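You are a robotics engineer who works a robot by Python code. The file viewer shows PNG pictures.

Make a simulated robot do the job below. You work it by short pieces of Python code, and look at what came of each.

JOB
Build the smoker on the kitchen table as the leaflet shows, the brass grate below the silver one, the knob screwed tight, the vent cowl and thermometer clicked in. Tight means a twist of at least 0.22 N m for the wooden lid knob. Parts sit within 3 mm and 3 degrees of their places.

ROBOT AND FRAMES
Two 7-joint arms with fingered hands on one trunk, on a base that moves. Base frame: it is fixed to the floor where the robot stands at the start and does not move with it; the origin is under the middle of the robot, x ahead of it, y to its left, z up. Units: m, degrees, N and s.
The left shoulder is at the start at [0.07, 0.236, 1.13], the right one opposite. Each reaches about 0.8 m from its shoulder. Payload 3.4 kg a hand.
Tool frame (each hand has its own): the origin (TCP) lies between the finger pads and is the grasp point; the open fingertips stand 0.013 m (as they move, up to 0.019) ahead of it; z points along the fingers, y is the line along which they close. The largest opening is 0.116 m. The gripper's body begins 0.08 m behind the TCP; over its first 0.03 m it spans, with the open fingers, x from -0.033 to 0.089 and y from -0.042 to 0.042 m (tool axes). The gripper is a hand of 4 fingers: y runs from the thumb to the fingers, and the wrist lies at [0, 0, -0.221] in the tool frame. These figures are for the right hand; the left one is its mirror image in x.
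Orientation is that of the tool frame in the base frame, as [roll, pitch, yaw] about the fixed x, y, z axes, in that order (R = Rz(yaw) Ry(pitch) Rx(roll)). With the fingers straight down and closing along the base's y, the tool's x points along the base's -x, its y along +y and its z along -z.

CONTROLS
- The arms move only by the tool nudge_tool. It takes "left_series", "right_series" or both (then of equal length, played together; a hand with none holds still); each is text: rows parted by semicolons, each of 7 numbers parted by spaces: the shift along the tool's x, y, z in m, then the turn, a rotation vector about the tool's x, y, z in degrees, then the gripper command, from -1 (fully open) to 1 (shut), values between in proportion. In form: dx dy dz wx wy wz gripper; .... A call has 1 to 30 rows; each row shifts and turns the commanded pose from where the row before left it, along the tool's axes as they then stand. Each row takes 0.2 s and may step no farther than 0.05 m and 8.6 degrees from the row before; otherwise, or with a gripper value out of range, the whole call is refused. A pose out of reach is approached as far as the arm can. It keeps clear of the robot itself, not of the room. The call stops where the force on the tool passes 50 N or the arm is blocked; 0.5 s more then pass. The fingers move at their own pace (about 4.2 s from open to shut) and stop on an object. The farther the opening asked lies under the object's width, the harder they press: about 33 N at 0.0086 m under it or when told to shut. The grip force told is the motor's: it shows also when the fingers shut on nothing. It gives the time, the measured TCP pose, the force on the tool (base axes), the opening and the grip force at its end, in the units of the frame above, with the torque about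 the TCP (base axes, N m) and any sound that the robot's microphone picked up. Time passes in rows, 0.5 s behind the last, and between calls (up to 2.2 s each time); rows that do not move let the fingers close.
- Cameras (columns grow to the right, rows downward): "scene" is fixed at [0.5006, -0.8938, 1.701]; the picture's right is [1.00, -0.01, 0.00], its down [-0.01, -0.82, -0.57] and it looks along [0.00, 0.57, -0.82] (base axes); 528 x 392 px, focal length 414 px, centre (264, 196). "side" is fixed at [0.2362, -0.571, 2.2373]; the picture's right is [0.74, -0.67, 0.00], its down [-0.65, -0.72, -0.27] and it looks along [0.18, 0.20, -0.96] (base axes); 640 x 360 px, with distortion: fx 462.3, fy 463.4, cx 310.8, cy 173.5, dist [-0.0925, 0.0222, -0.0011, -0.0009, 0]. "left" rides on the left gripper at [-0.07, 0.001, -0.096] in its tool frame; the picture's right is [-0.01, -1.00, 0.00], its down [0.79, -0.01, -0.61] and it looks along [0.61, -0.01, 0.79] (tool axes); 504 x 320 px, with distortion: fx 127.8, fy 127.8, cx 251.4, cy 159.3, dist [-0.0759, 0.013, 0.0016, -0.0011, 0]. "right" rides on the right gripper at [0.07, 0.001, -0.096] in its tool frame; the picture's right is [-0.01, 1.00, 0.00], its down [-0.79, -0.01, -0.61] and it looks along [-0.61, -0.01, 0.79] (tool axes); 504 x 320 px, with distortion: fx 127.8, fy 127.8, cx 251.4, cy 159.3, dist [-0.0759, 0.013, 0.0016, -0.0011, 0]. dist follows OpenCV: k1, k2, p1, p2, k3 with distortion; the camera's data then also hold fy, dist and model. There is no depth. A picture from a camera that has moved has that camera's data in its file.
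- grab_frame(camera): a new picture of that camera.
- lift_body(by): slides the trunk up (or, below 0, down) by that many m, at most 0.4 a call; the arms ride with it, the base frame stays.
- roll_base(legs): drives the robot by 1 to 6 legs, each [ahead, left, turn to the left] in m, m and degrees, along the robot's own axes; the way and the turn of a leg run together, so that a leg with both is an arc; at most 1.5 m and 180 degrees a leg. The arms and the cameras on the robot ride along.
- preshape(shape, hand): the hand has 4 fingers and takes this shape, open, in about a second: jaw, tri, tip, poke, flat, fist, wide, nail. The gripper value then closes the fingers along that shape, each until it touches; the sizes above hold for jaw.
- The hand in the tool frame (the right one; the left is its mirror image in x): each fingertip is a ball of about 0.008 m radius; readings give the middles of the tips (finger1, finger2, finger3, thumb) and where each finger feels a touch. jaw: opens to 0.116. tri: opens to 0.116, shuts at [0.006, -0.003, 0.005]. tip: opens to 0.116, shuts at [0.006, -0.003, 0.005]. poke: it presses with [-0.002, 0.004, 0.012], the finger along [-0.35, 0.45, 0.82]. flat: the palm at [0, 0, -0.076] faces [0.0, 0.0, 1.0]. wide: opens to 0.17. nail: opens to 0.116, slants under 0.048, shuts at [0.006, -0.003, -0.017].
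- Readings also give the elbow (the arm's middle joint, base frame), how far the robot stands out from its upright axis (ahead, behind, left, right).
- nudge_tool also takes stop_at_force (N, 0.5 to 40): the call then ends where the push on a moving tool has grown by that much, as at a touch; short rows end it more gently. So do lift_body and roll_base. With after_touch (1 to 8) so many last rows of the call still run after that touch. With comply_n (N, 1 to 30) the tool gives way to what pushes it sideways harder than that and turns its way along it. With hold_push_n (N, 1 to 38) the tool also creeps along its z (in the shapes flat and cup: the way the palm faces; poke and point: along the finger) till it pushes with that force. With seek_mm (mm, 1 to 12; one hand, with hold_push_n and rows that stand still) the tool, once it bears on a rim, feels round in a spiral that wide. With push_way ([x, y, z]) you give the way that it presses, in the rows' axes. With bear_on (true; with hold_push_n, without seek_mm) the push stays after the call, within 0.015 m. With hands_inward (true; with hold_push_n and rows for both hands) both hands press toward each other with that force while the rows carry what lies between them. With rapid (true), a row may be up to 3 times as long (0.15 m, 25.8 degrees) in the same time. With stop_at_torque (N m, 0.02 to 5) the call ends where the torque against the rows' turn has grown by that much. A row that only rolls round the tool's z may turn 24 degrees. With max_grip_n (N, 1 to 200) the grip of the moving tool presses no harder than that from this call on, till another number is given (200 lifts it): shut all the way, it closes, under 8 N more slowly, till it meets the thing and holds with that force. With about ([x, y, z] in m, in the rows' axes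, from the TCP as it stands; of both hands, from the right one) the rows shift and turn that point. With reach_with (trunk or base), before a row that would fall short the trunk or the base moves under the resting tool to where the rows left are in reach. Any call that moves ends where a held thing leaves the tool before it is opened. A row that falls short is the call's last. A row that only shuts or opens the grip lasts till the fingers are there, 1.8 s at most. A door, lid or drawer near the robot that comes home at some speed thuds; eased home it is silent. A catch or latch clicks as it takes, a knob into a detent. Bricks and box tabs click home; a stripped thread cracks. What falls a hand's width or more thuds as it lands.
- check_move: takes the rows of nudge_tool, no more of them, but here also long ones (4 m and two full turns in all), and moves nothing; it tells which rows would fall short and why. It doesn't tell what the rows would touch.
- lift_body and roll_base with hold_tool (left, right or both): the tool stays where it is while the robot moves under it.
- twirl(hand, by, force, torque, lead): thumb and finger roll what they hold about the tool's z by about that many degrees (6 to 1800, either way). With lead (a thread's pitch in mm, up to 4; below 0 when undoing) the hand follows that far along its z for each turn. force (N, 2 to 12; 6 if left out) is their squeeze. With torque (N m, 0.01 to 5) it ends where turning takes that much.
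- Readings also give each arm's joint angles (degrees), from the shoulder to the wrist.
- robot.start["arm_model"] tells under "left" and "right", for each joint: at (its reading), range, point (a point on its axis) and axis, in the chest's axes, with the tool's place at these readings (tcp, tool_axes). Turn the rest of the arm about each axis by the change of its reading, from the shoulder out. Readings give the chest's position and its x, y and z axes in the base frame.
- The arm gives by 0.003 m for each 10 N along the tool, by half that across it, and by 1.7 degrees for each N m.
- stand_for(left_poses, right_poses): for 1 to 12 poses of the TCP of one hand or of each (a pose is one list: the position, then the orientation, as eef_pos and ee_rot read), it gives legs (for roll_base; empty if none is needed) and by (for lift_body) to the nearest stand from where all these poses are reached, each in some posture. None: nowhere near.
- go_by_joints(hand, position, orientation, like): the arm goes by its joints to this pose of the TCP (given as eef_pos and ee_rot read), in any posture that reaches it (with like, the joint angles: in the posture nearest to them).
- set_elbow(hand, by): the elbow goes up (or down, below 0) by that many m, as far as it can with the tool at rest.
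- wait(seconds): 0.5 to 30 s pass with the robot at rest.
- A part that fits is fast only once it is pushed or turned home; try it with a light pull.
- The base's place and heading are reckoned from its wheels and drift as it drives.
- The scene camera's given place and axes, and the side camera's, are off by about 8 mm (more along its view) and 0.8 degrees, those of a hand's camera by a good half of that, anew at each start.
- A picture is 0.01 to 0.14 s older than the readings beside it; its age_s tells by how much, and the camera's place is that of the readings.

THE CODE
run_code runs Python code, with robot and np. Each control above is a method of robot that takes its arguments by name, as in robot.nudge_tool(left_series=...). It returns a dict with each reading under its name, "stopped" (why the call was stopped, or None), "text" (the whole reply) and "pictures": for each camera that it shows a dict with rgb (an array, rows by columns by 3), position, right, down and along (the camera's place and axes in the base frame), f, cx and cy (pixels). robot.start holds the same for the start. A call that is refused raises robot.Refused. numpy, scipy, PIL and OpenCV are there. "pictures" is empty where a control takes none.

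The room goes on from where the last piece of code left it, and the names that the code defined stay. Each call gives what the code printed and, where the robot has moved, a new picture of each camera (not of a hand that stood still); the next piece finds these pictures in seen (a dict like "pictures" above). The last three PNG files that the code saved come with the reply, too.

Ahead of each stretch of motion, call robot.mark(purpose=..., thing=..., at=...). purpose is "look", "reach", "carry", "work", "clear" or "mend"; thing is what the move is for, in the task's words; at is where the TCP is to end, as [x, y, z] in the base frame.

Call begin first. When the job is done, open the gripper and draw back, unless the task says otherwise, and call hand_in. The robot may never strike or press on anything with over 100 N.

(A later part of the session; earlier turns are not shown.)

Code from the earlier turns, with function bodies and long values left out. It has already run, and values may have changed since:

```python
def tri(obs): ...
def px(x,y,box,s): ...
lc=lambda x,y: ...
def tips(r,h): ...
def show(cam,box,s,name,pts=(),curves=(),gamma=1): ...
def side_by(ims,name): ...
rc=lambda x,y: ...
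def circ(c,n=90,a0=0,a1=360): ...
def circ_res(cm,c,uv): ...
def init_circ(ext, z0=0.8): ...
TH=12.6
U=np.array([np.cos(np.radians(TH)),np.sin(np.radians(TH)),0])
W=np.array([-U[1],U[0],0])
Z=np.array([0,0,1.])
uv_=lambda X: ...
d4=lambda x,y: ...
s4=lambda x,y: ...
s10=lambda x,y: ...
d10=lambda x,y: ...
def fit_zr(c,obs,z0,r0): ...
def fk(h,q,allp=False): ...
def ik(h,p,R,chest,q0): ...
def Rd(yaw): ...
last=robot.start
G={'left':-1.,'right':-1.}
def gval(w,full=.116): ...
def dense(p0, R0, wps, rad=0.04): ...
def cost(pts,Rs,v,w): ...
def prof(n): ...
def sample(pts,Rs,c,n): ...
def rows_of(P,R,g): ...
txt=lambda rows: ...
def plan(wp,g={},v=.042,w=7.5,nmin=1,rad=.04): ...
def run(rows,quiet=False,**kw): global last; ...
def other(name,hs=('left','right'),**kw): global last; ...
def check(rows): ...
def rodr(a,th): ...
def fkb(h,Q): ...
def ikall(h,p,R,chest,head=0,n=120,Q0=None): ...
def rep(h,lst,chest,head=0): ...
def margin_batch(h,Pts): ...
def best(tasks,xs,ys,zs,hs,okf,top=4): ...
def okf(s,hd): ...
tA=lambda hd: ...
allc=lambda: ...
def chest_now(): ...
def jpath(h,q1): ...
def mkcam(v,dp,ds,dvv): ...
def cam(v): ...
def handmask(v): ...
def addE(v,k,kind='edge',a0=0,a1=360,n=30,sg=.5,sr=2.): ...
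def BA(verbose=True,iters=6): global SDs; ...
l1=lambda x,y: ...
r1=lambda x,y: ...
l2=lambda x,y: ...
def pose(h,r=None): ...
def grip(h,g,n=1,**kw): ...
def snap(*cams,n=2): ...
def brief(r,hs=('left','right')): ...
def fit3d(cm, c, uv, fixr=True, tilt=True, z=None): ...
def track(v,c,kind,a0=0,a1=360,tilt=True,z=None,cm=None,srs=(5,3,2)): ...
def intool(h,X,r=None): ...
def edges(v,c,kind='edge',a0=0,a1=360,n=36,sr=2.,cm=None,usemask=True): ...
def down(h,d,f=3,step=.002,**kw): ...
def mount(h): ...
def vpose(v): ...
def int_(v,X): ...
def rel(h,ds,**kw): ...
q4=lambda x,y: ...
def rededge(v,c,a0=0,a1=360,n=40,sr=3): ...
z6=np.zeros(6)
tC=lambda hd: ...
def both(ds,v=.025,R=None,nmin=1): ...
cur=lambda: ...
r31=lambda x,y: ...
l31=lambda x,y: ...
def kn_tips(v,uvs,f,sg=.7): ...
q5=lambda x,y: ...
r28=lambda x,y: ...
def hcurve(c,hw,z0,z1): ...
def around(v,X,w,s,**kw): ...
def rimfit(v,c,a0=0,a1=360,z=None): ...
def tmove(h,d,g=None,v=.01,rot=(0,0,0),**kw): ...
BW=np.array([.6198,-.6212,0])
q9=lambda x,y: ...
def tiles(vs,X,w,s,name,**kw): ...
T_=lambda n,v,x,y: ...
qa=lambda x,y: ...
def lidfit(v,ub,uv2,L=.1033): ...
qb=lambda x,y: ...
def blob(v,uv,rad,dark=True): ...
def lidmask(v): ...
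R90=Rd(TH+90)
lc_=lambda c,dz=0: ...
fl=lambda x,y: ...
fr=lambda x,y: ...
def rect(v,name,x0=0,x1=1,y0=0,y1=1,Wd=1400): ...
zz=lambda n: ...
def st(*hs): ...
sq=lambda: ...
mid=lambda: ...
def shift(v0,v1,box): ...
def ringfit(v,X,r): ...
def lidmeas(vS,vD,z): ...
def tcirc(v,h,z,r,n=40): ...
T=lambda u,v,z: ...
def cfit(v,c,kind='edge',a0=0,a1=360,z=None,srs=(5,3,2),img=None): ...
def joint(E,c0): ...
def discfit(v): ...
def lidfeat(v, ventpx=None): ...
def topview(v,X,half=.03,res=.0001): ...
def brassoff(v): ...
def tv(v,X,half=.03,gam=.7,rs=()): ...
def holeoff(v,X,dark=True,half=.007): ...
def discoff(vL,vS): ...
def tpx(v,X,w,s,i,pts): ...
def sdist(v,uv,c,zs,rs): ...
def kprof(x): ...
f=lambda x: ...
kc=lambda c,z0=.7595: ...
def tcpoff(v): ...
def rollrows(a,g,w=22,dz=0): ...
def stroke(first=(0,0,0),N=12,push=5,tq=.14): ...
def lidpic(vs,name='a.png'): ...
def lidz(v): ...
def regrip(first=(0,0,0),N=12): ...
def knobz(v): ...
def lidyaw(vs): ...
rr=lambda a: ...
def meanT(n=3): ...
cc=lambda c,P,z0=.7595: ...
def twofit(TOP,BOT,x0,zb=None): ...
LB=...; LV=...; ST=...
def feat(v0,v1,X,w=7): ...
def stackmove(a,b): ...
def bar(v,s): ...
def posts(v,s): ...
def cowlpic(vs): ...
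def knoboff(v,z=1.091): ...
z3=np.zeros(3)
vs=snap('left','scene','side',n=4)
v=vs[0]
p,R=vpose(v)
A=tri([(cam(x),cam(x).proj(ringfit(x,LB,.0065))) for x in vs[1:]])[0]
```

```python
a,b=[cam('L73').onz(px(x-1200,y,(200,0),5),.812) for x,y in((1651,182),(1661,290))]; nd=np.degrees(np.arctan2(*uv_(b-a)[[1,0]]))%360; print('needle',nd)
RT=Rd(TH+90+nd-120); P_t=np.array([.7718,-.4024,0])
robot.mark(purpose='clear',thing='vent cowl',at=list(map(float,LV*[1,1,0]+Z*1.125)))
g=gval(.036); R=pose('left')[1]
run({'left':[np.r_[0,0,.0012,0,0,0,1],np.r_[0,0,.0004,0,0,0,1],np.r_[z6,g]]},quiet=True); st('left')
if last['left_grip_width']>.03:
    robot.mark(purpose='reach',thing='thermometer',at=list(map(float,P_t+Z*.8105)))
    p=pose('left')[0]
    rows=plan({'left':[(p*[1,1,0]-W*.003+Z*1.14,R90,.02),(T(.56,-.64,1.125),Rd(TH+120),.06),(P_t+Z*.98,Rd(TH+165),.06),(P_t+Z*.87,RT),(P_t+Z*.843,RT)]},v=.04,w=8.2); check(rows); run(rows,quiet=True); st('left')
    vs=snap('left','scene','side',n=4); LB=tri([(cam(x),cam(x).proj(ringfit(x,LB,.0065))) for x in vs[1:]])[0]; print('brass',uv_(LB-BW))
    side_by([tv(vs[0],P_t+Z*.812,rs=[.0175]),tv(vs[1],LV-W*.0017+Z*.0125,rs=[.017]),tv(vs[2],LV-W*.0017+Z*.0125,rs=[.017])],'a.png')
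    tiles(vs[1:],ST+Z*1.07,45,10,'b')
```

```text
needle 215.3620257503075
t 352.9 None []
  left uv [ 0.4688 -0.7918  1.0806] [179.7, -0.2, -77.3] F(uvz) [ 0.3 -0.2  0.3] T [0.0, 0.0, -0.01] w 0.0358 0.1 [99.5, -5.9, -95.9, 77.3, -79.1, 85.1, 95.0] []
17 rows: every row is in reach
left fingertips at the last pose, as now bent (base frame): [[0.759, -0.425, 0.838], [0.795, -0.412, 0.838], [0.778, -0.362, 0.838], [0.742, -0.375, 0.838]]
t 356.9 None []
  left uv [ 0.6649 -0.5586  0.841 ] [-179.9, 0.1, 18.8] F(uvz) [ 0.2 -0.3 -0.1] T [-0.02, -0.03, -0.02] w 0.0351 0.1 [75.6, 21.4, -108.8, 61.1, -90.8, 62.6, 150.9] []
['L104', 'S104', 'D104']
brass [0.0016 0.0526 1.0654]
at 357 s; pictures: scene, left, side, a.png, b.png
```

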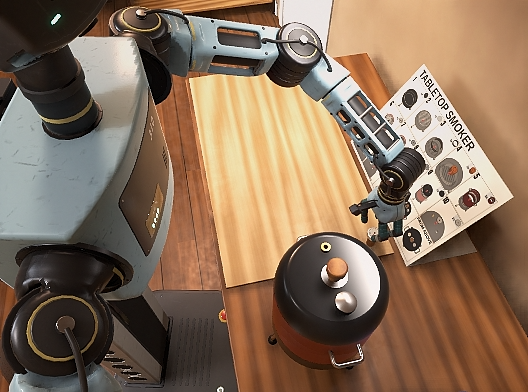

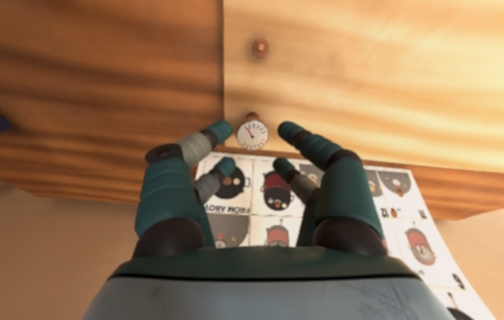

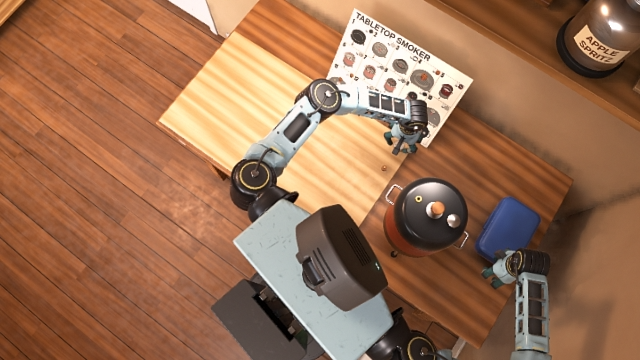

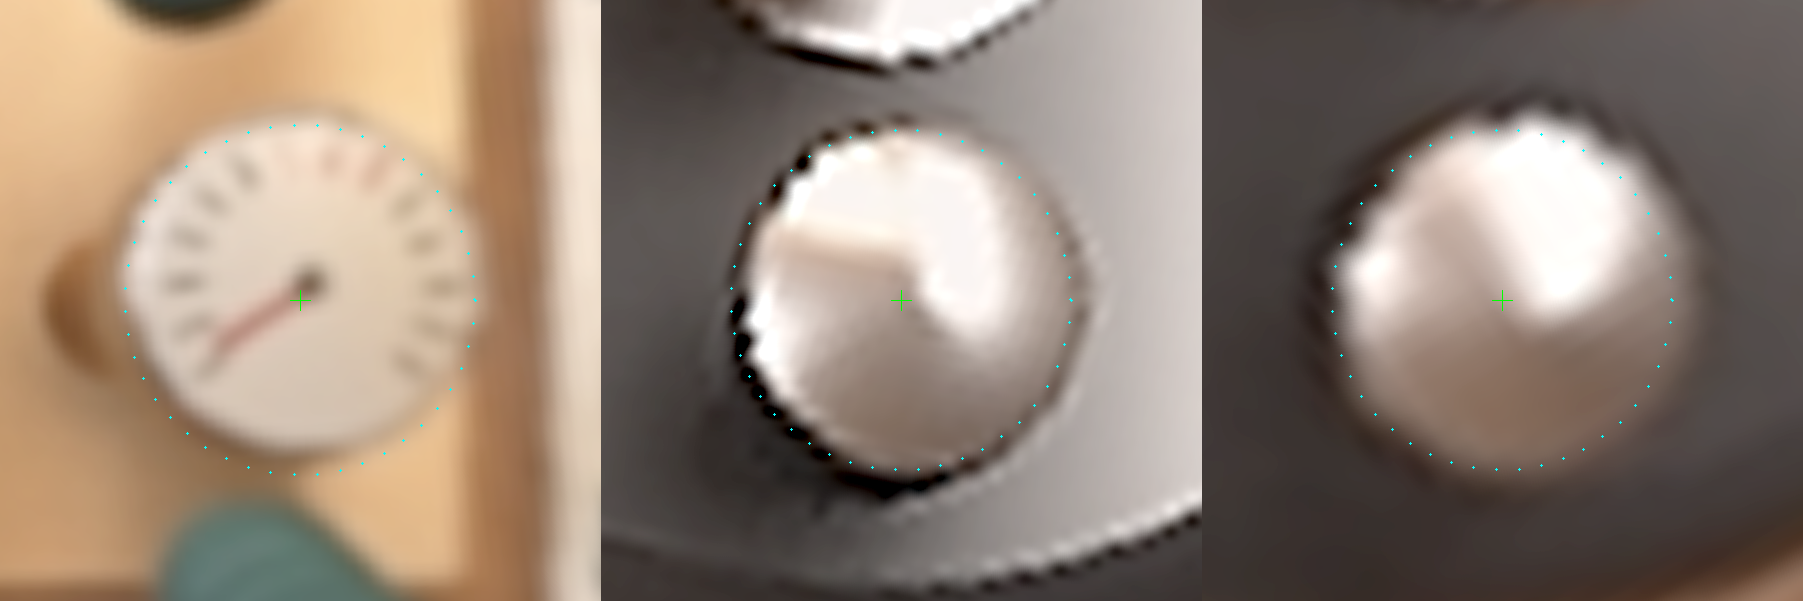

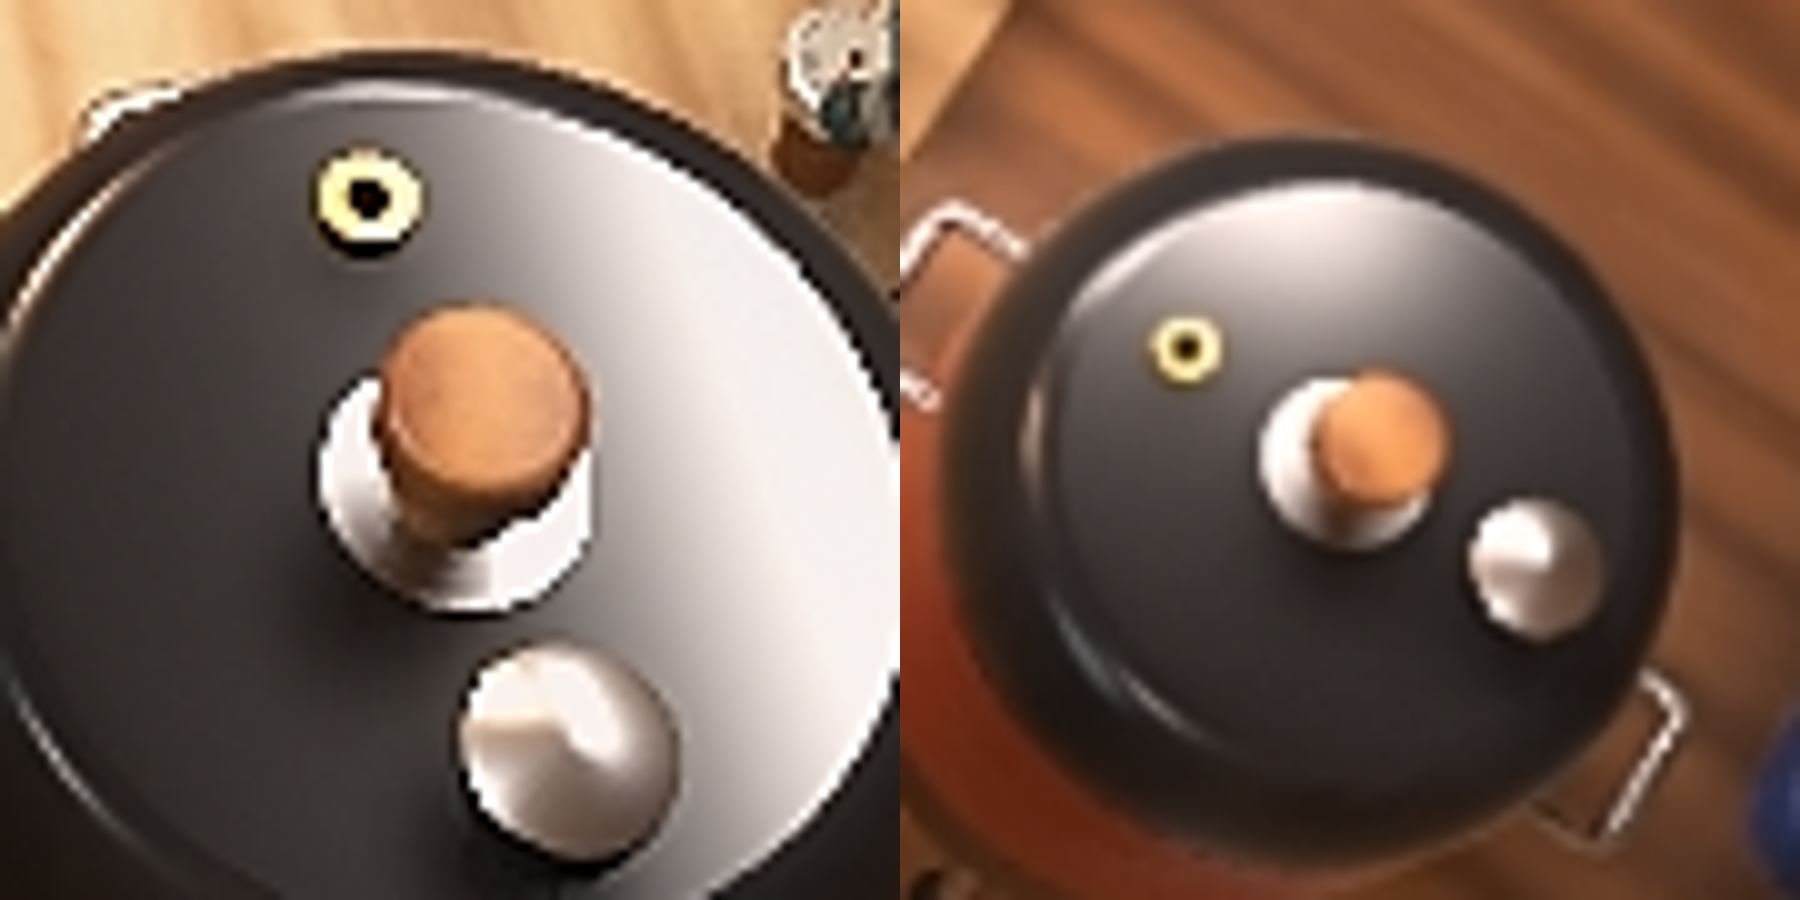

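```python
P_t2=P_t+U*.0006+W*.0017
dv=pose('left')[0]-vpose('L104')[0]
rows=plan({'left':[(P_t2+dv+Z*.828,RT,.008),(P_t2+dv*[1,1,.5]+Z*.8105,RT)]},v=.014); run(rows,quiet=True); st('left')
v=snap('left',n=4)[0]; p,R=vpose(v); print(p,int_(v,P_t2+Z*.812))
def hub(v,X): return blob(v,cam(v).proj(X),2.6)
h=hub(v,P_t2+Z*.8125); print([ (z,int_(v,cam(v).onz(h,z))) for z in(.811,.812,.813)])
X,e=tri([(cam(x),hub(x,P_t2+Z*.8125)) for x in(v,'L104')]+[(cam('L73'),np.array([289.74,36.26])),(cam('L72'),np.array([302.9,18.16])),(cam('L74'),blob('L74',(340.5,25),5)),(cam('L75'),blob('L75',(345,24),5))]); print('hub',X,e)
side_by([tv(v,p*[1,1,0]+Z*.812,rs=[.0175],gam=1),around(v,p-Z*.008,30,10,gamma=1)],'a.png')
```

```text
t 358.3 None []
  left uv [ 0.6651 -0.5595  0.8116] [-179.9, 0.0, 18.8] F(uvz) [ 0.2  0.2 -0.4] T [0.0, 0.03, -0.01] w 0.0351 0.0 [71.6, 18.0, -108.8, 54.1, -90.8, 60.1, 148.0] []
['L105']
[ 0.7716 -0.4012  0.81  ] [ 0.0006 -0.0005 -0.002 ]
[(0.811, array([ 0.0001,  0.001 , -0.001 ])), (0.812, array([-0.0006,  0.0011, -0.002 ])), (0.813, array([-0.0013,  0.0011, -0.003 ]))]
hub [ 0.7725 -0.4024  0.8109] [-0.4172  0.299  -1.3783 -0.6059  0.0113  0.6267 -0.5921  1.1673  1.1408 -5.4189 -1.6339  4.7217]
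at 358 s; pictures: scene, left, side, a.png
```

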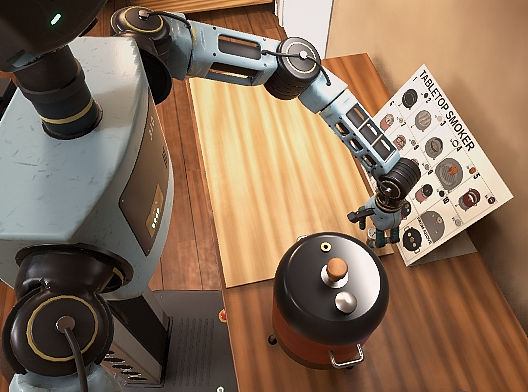

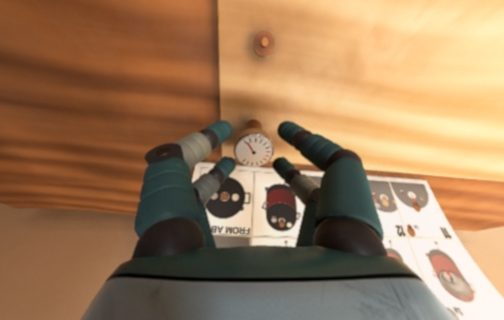

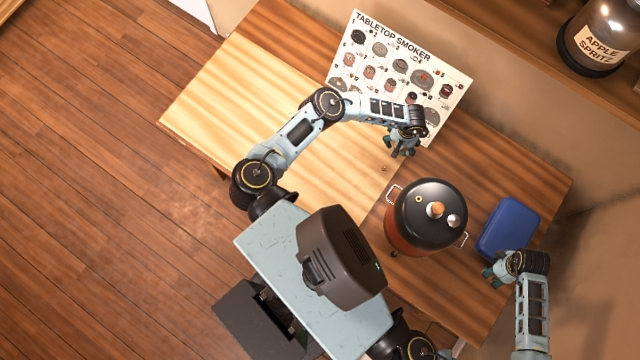

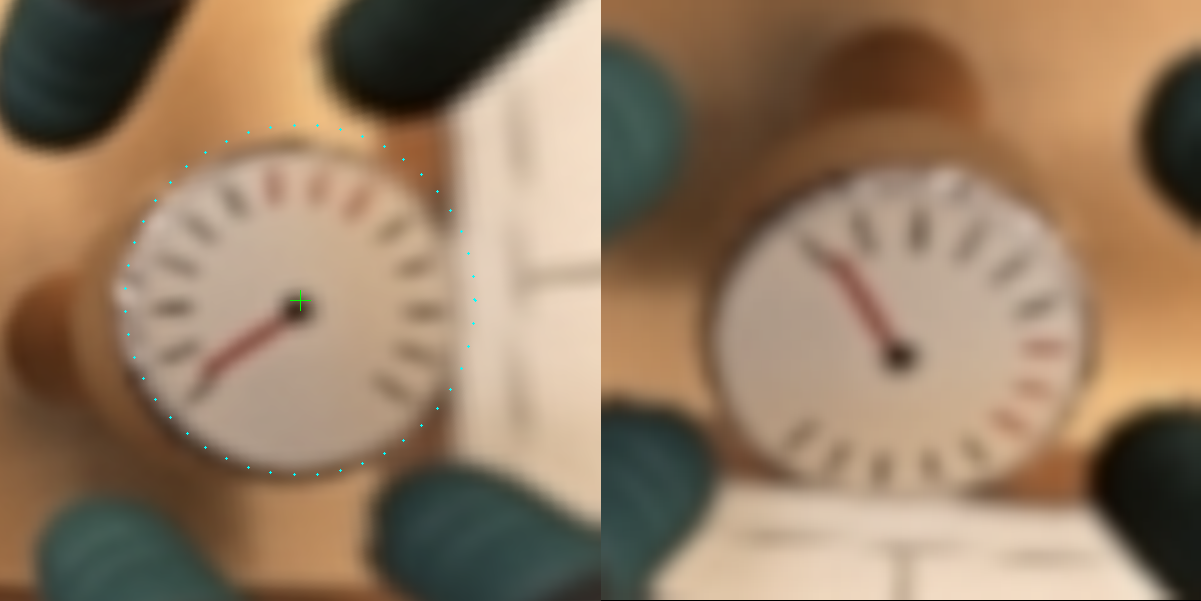

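```python
print(int_('L105',cam('L105').pos))
side_by([tv('L105',p*[1,1,0]+Z*.7595,rs=[.0105],gam=1),tv('L105',p*[1,1,0]+Z*.800,rs=[.0173],gam=1),tv('L104',P_t2+Z*.7595,rs=[.0105],gam=1)],'a.png')
side_by([around(x,P_t+Z*.785,w,s,curves=[circ(np.r_[P_t[:2],.7595,.0105],20),circ(np.r_[P_t[:2],.80,.0173],30),circ(np.r_[P_t[:2],.811,.0173],30)]) for x,w,s in(('S94',20,15),('L80',40,8),('L94',60,5))],'b.png')
```

```text
[-0.0633  0.0028 -0.0931]
at 358 s; pictures: a.png, b.png
```

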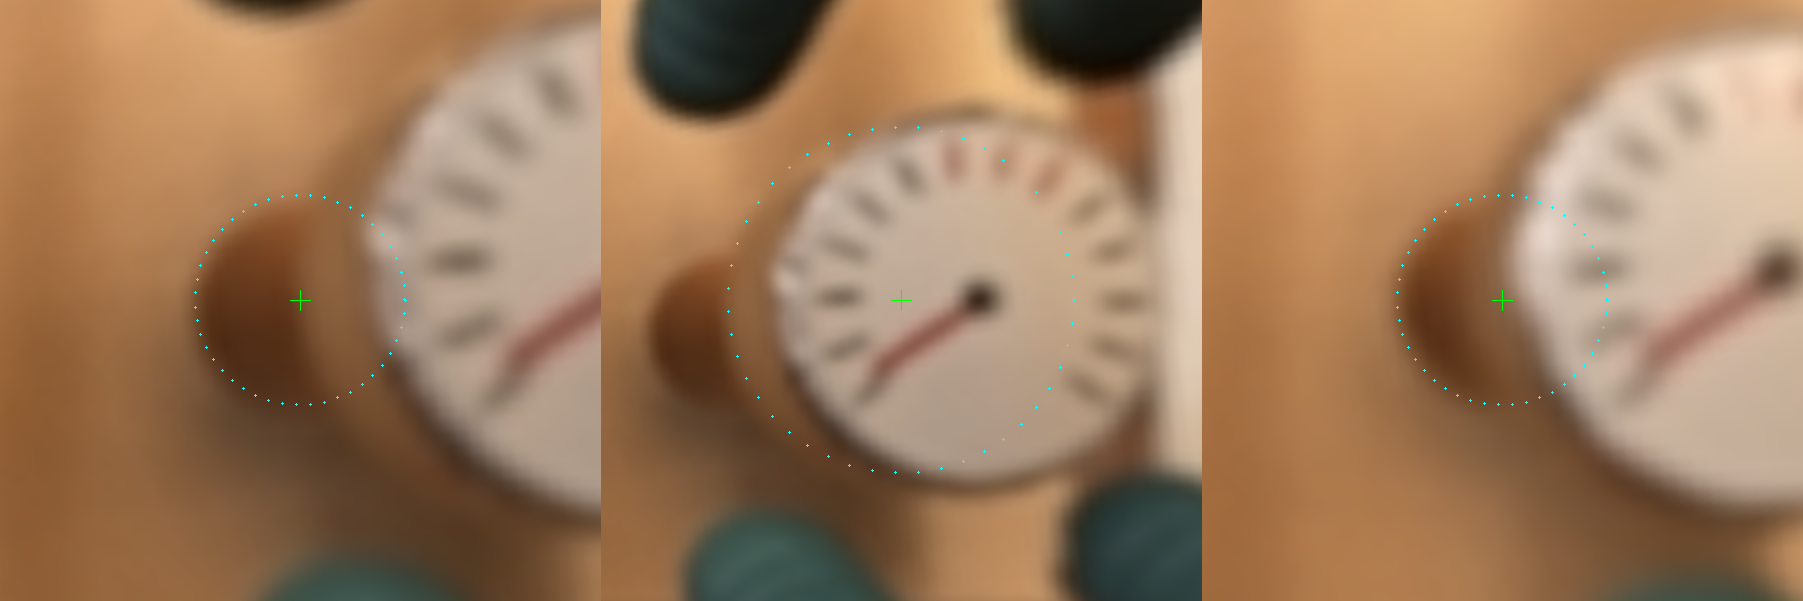

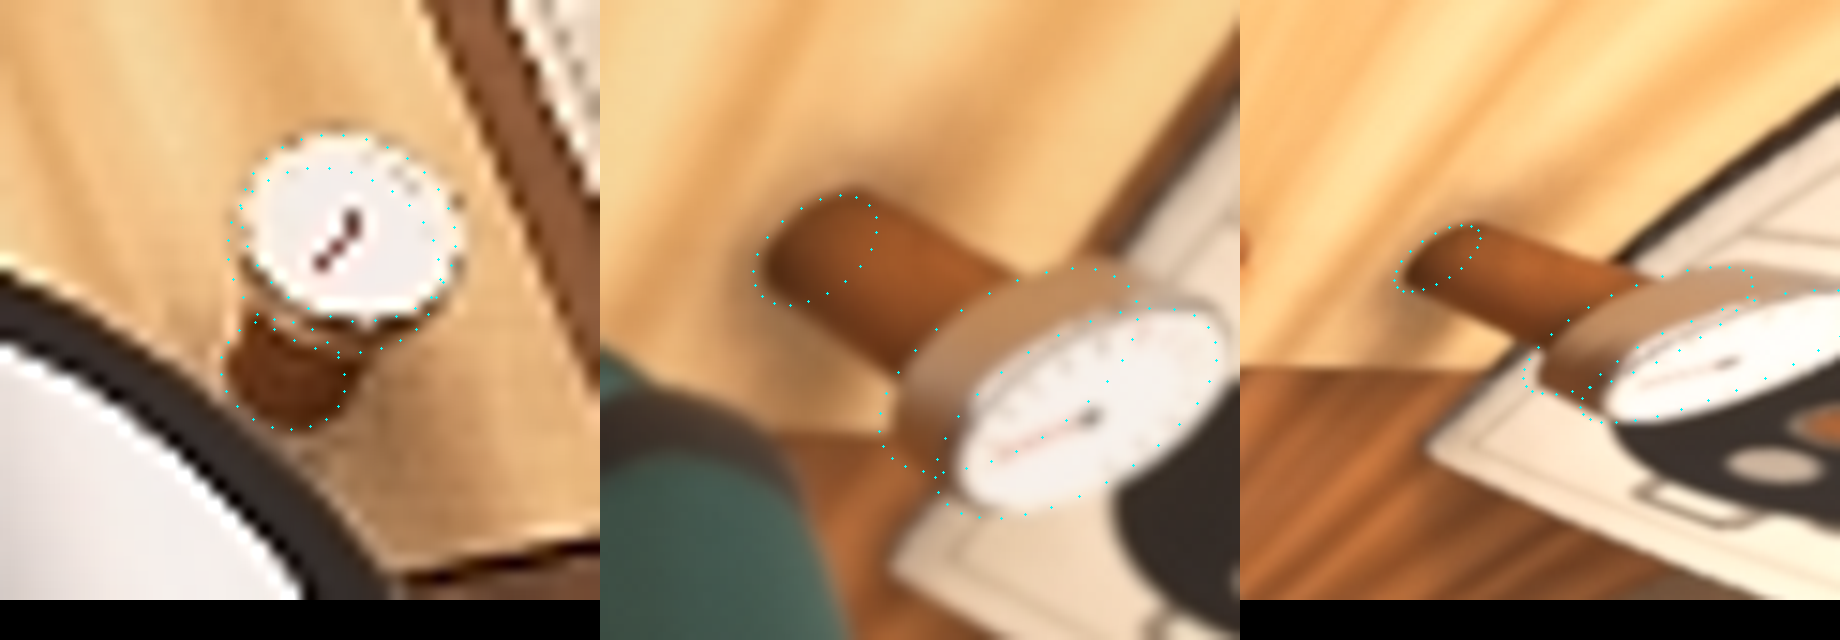

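```python
run({'left':[np.r_[.0003,.001,0,0,0,0,G['left']],np.r_[z6,G['left']]]+[np.r_[z6,1]]*2},quiet=True,max_grip_n=10); st('left'); print(last['left_fingertips'])
v=snap('left',n=4)[0]; p,R=vpose(v); ims=[around(v,p-Z*.015,35,9,gamma=.8)]
if not last['stopped'] and last['left_grip_width']>.002 and all(isinstance(t,(list,tuple)) for t in last.get('left_touch')):
    robot.mark(purpose='carry',thing='thermometer',at=list(map(float,LB*[1,1,0]+Z*1.075)))
    tmove('left',[0,0,-.058],v=.008,quiet=True); st('left')
    vs=snap('left','scene','side',n=4); p,R=vpose(vs[0]); ax=[p+R@[0,0,z] for z in(.01,.02,.03,.04,.05)]
    ims+=[around(vs[0],p-Z*.015,35,9,gamma=.8),around(vs[1],p-Z*.04,35,9,curves=[np.array(ax)])]
side_by(ims,'a.png')
```

```text
t 360.3 None []
  left uv [ 0.6652 -0.5608  0.813 ] [-179.9, 0.0, 18.8] F(uvz) [-0.7  0.4  0.7] T [0.01, -0.01, 0.0] w 0.0093 10.4 [71.6, 17.7, -108.7, 53.9, -90.8, 60.1, 148.1] ['left_touch: [[-0.0147, 0.0093, 0.0039], [0.0147, 0.0122, 0.0058], [0.0147, -0.0107, 0.0052], [-0.0148, -0.006, 0.0039]]']
[[-0.0188, 0.0106, 0.0029], [0.0189, 0.0147, 0.0056], [0.019, -0.0152, 0.0053], [-0.0197, -0.0081, 0.0034]]
['L106']
t 363.0 None []
  left uv [ 0.6655 -0.5602  0.8696] [-179.9, 0.0, 18.8] F(uvz) [ 1.1  0.3 -0.1] T [-0.04, 0.06, -0.02] w 0.0099 9.9 [79.8, 23.1, -109.9, 65.6, -89.1, 64.3, 152.7] ['left_touch: [[-0.0148, 0.0092, 0.0037], [0.0154, 0.0124, 0.0049], [0.0144, -0.0111, 0.0048], [-0.0147, -0.0062, 0.0038]]']
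['L107', 'S107', 'D107']
at 363 s; pictures: scene, left, side, a.png
```

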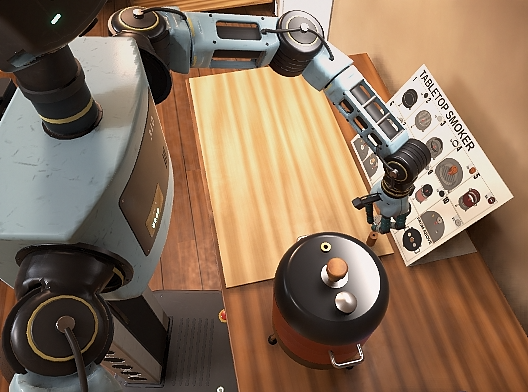

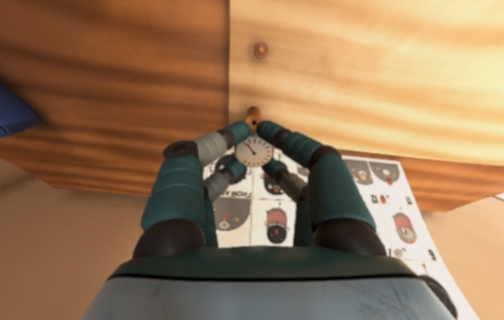

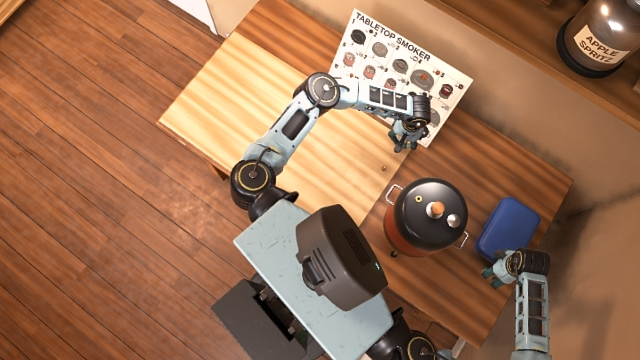

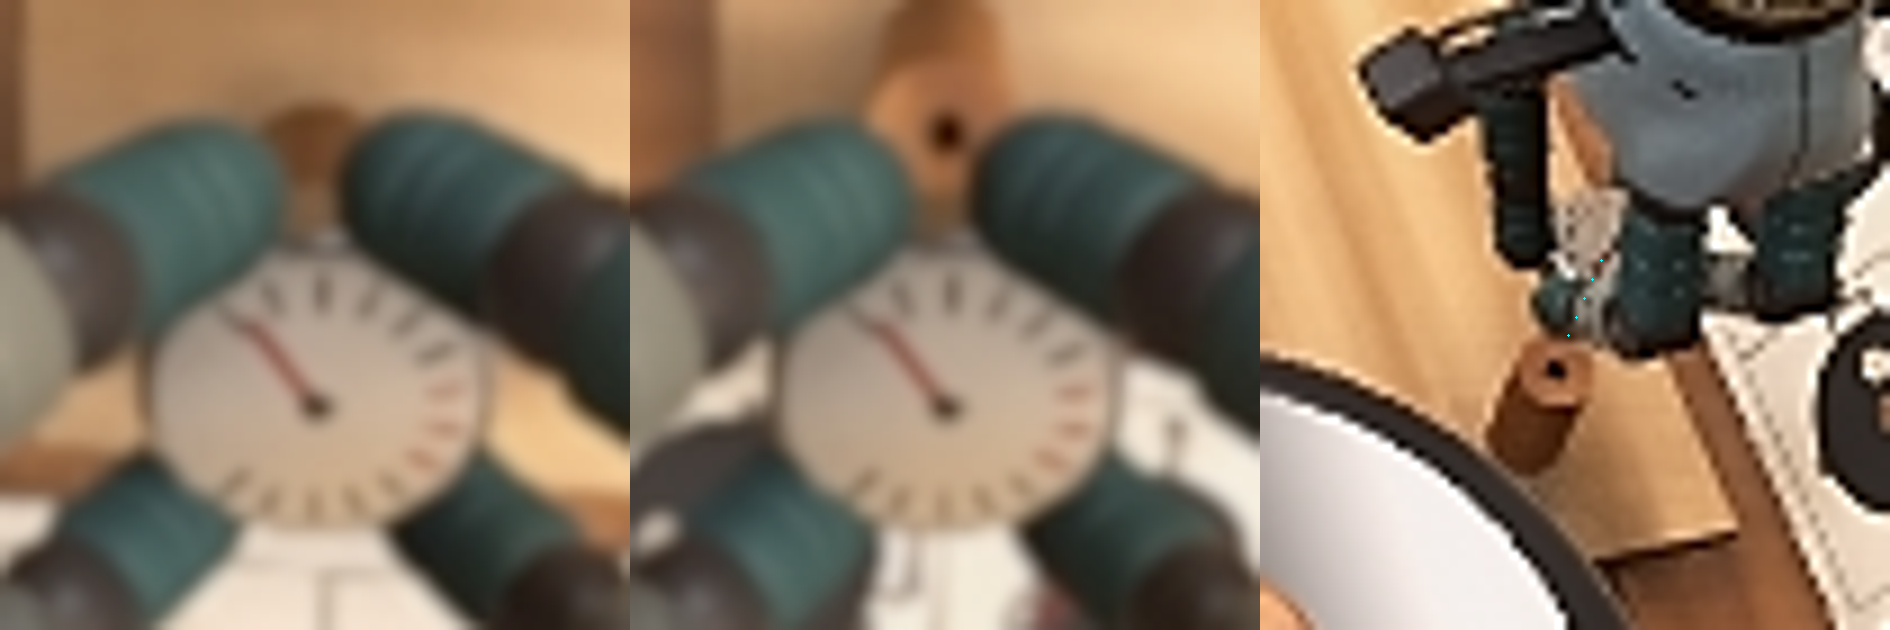

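```python
RP=Rd(TH+94.5); Pb=(LB-U*.0005-W*.0005)*[1,1,0]
p=pose('left')[0]
rows=plan({'left':[(p+Z*.04,RT),(T(.62,-.58,1.155),Rd(TH+135),.08),(Pb+Z*1.152,RP,.02),(Pb+Z*1.126,RP)]},v=.036,w=8); check(rows); run(rows,quiet=True); st('left')
vs=snap('left','scene','side',n=4); v=vs[0]; p,R=vpose(v); print(uv_(p-LB))
def thpic(vs):
    v=vs[0]; p,R=vpose(v); ax=np.array([p+R@[.0008,0,z] for z in(.02,.03,.04,.05)])
    side_by([show(cam(v),(225,90,285,170),11,None,gamma=.7),show(cam(v),(235,95,275,145),16,None,gamma=.7,curves=[ax+R[:,1]*.005,ax-R[:,1]*.005]),tv(v,LB,rs=[.009])],'a.png')
    side_by([around(vs[1],LB+Z*.02,35,13,gamma=.7),around(vs[2],LB+Z*.02,25,18,gamma=.7)],'b.png')
thpic(vs)
```

```text
16 rows: every row is in reach
left fingertips at the last pose, as now bent (base frame): [[0.592, -0.549, 1.123], [0.599, -0.587, 1.121], [0.628, -0.578, 1.122], [0.61, -0.544, 1.123]]
t 366.6 None []
  left uv [ 0.4688 -0.6889  1.1291] [-179.8, -0.1, -72.7] F(uvz) [-0.6  0.  -0.5] T [0.02, -0.01, 0.01] w 0.01 10.5 [105.0, 15.6, -92.0, 102.4, -75.8, 88.8, 103.7] ['left_touch: [[-0.0143, 0.0086, 0.003], [0.0147, 0.0127, 0.0049], [0.0149, -0.0109, 0.0049], [-0.0159, -0.0056, 0.0041]]']
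['L108', 'S108', 'D108']
[-0.0041 -0.0005  0.0627]
at 367 s; pictures: scene, left, side, a.png, b.png
```

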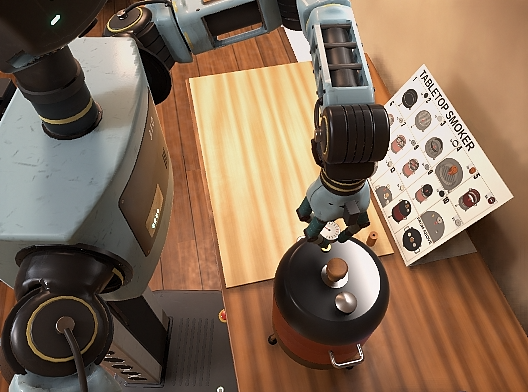

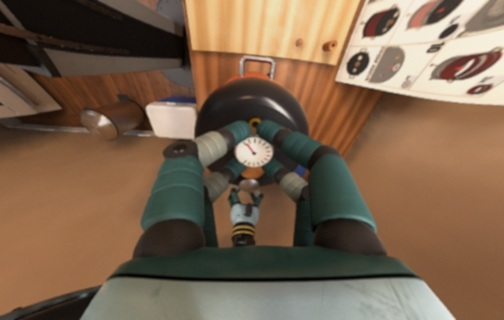

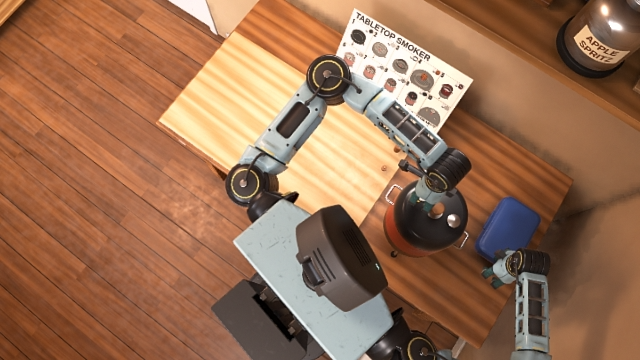

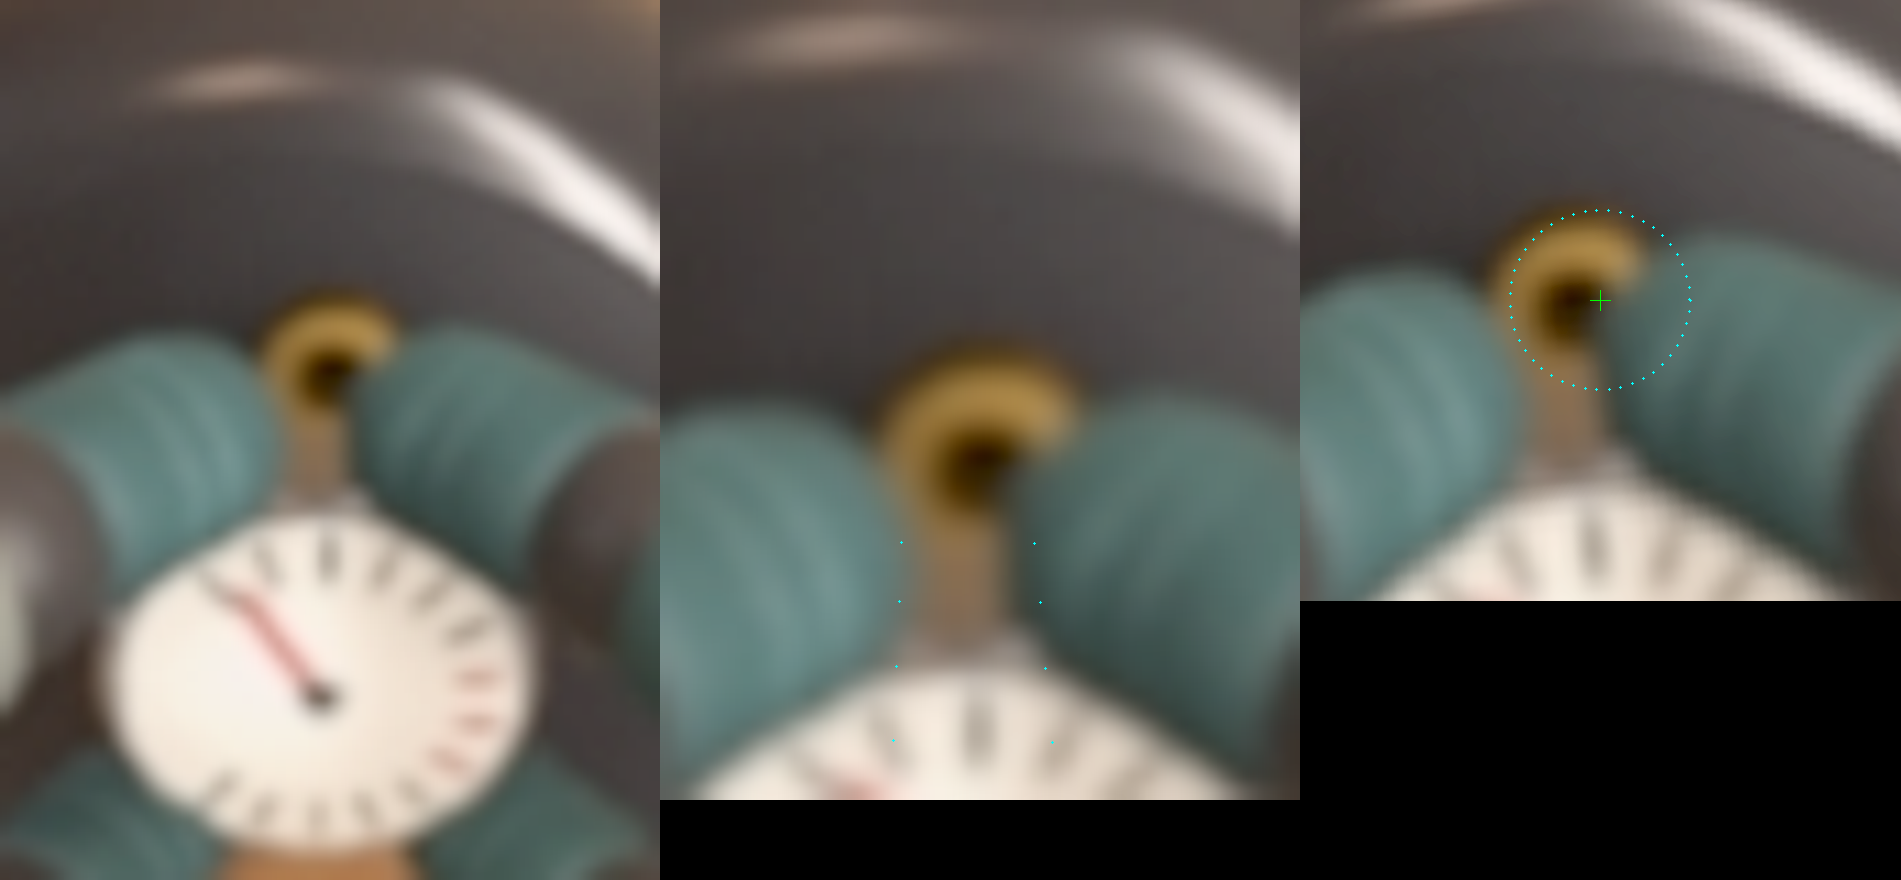

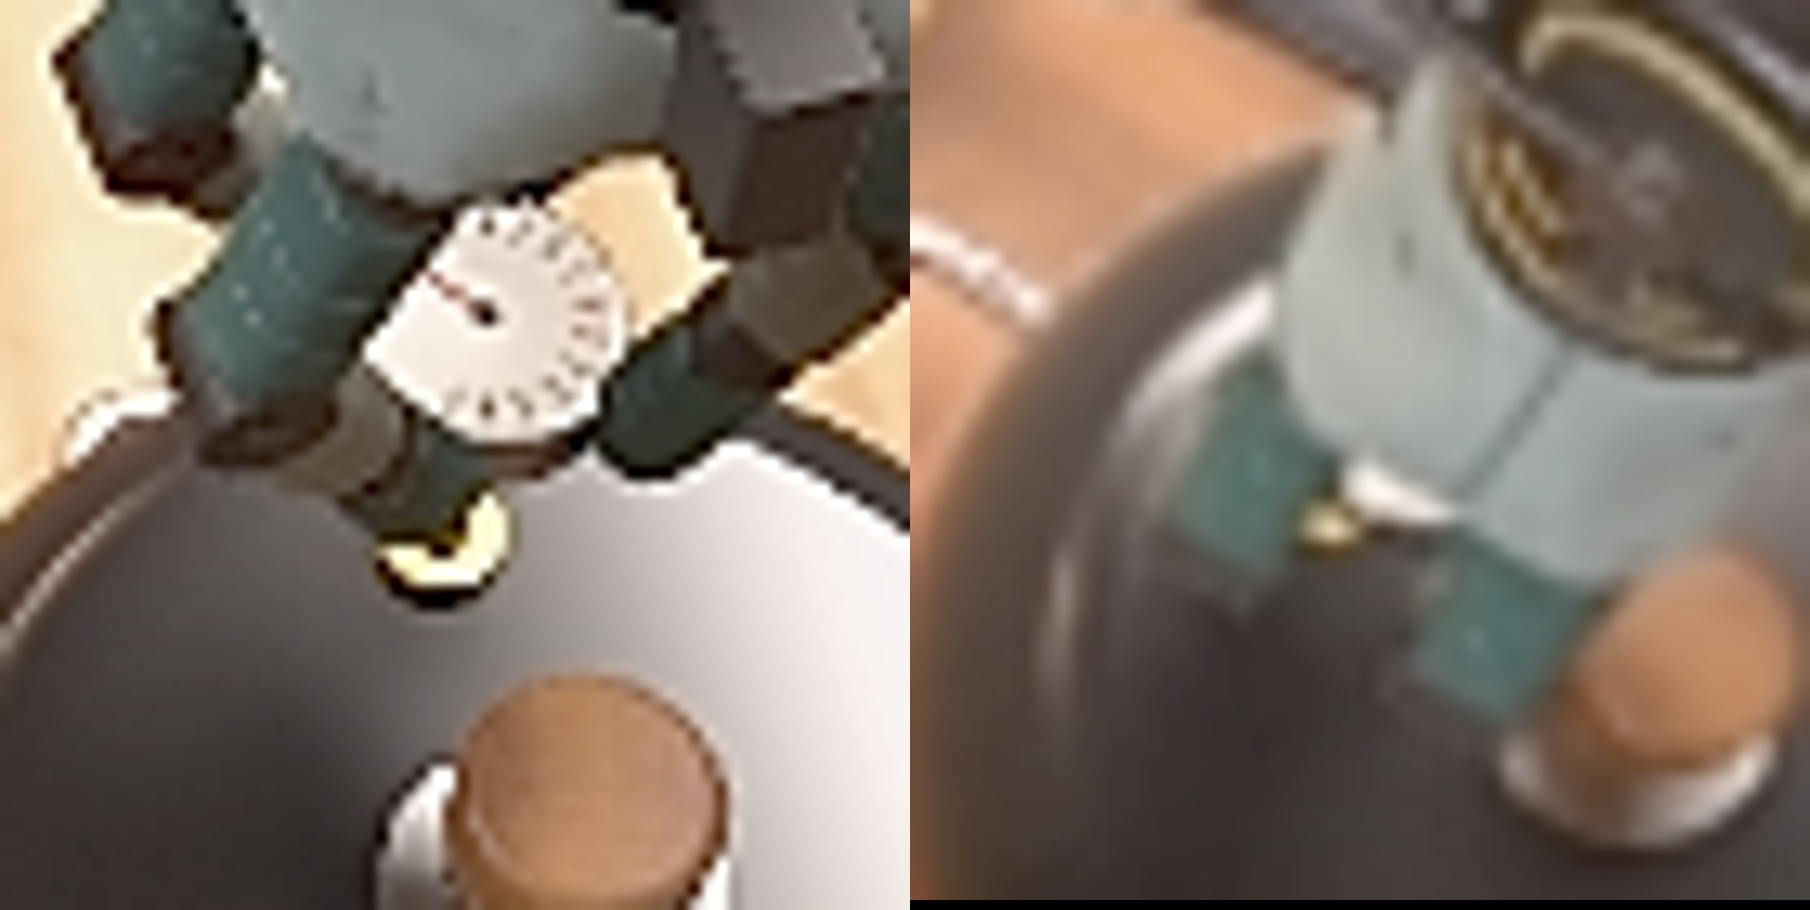

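```python
h7=blob('L107',tpx('L107',vpose('L107')[0]-Z*.015,35,9,1,[(945,132)])[0],3); print('holder hole',int_('L107',cam('L107').onz(h7,.800)))
print('brass',int_('L108',LB-U*.0024-W*.0005))
for x in('L105','L106','L107','L108'):
    p,R=vpose(x); h=blob(x,(253.7,152.5),2.4); print(x,h,int_(x,cam(x).onz(h,p[2]+.0008)))
hS=blob('S108',tpx('S108',LB+Z*.02,35,13,0,[(483,312)])[0],1.8); X,e=tri([(cam('L108'),h),(cam('S108'),hS)]); print('hub',uv_(X-LB),e,int_('L108',X))
for z in(1.128,1.129,1.130): print(z,'S',uv_(cam('S108').onz(hS,z)-LB),'L',uv_(cam('L108').onz(h,z)-LB)+[.0024,.0005,0])
side_by([tv('S108',LB*[1,1,0]+Z*1.129,rs=[.0173]),tv('L108',(LB-U*.0024-W*.0005)*[1,1,0]+Z*1.129,rs=[.0173]),tv('L108',LB-U*.0024-W*.0005,half=.015,rs=[.0088,.0038])],'a.png')
```

```text
holder hole [ 0.0008 -0.0003  0.0693]
brass [-0.0002 -0.0015  0.0627]
L105 [253.2137 152.0411] [ 0.0002  0.001  -0.0008]
L106 [253.4604 152.517 ] [ 0.0007  0.0008 -0.0008]
L107 [253.4236 152.6852] [ 0.0009  0.0008 -0.0008]
L108 [253.5201 152.7753] [ 0.001   0.0007 -0.0008]
hub [-0.0044 -0.0018  0.0634] [ 0.4327  0.1438 -0.8023  0.1231] [ 0.0013  0.0004 -0.0006]
1.128 S [-0.0028 -0.0015  0.0626] L [-0.0023 -0.0017  0.0626]
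1.129 S [-0.0031 -0.002   0.0636] L [-0.0024 -0.001   0.0636]
1.13 S [-0.0034 -0.0025  0.0646] L [-0.0025 -0.0003  0.0646]
at 367 s; pictures: a.png
```

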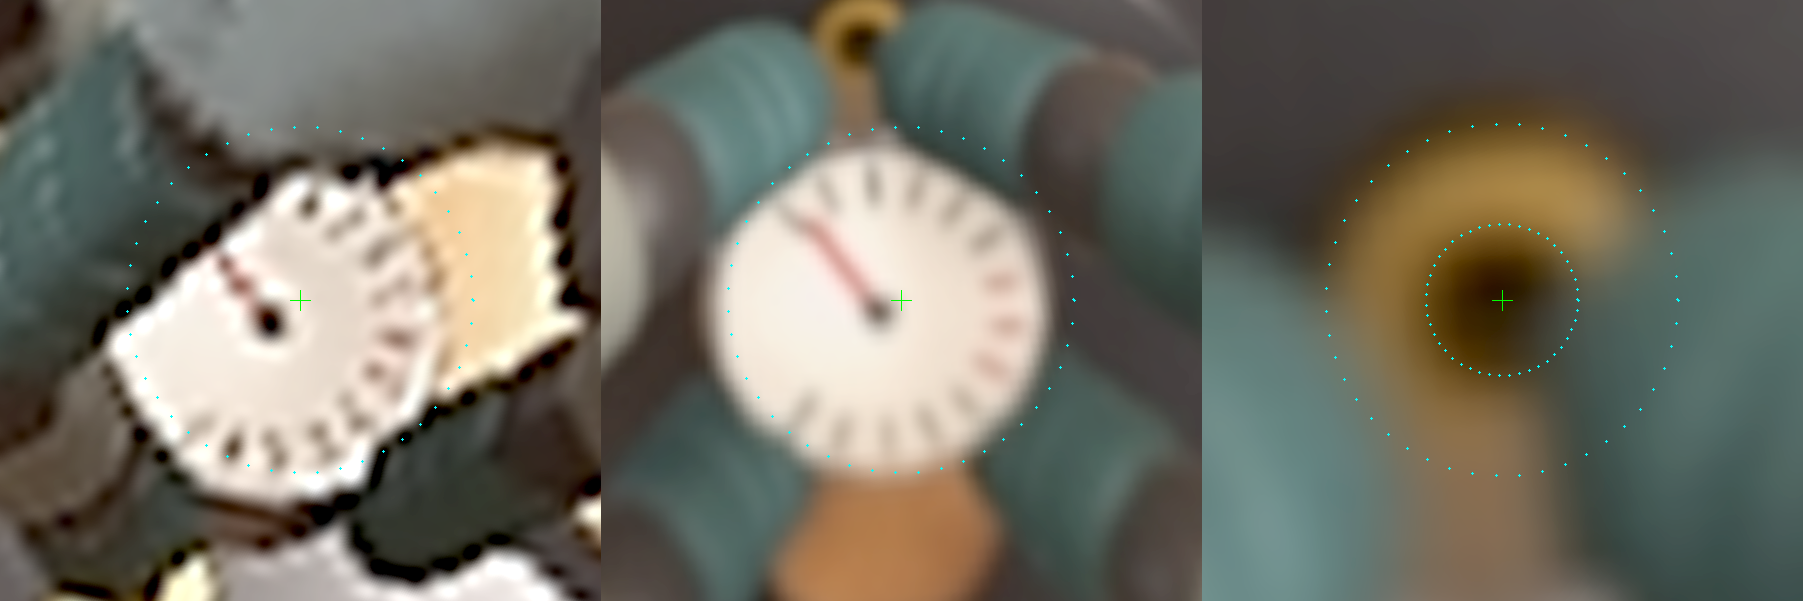

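```python
d=U*.0021+W*.0013
rel('left',[d*.6-Z*.002,d*.4-Z*.003]+[-Z*.0025]*20,quiet=True,stop_at_force=2.5); st('left')
vs=snap('left','scene','side',n=4); v=vs[0]; p,R=vpose(v); print(uv_(p-LB),shift('L108',v,(240,140,270,168)))
z=(p[2]+pose('left')[0][2])/2+.0005
side_by([tv(vs[1],LB*[1,1,0]+Z*z,rs=[.0173]),show(cam(v),(205,100,305,200),6,None,gamma=.7),around(vs[2],LB+Z*.02,25,12,gamma=.7)],'a.png')
```

```text
t 370.0 stopped in row 14 (left hand): the force on the tool changed by as much as was asked; the commanded pose now lies on the row's line, as far along as the tool got ["stopped in row 14 (left hand): the force on the tool changed by as much as was asked; the commanded pose now lies on the row's line, as far along as the tool got"]
  left uv [ 0.4708 -0.687   1.0954] [-180.0, -0.1, -72.7] F(uvz) [-0.3  0.1 -1.5] T [-0.03, 0.06, 0.03] w 0.01 10.8 [102.1, 16.0, -94.8, 103.4, -79.2, 85.7, 103.9] ['left_touch: [[-0.0146, 0.0086, 0.0045], [0.015, 0.013, 0.0054], [0.0157, -0.0112, 0.0047], [-0.0145, -0.0054, 0.0042]]']
['L109', 'S109', 'D109']
[0.0011 0.0005 0.0292] (array([ 0.1398, -0.1235], dtype=float32), 0.9880870382541475)
at 370 s; pictures: scene, left, side, a.png
```

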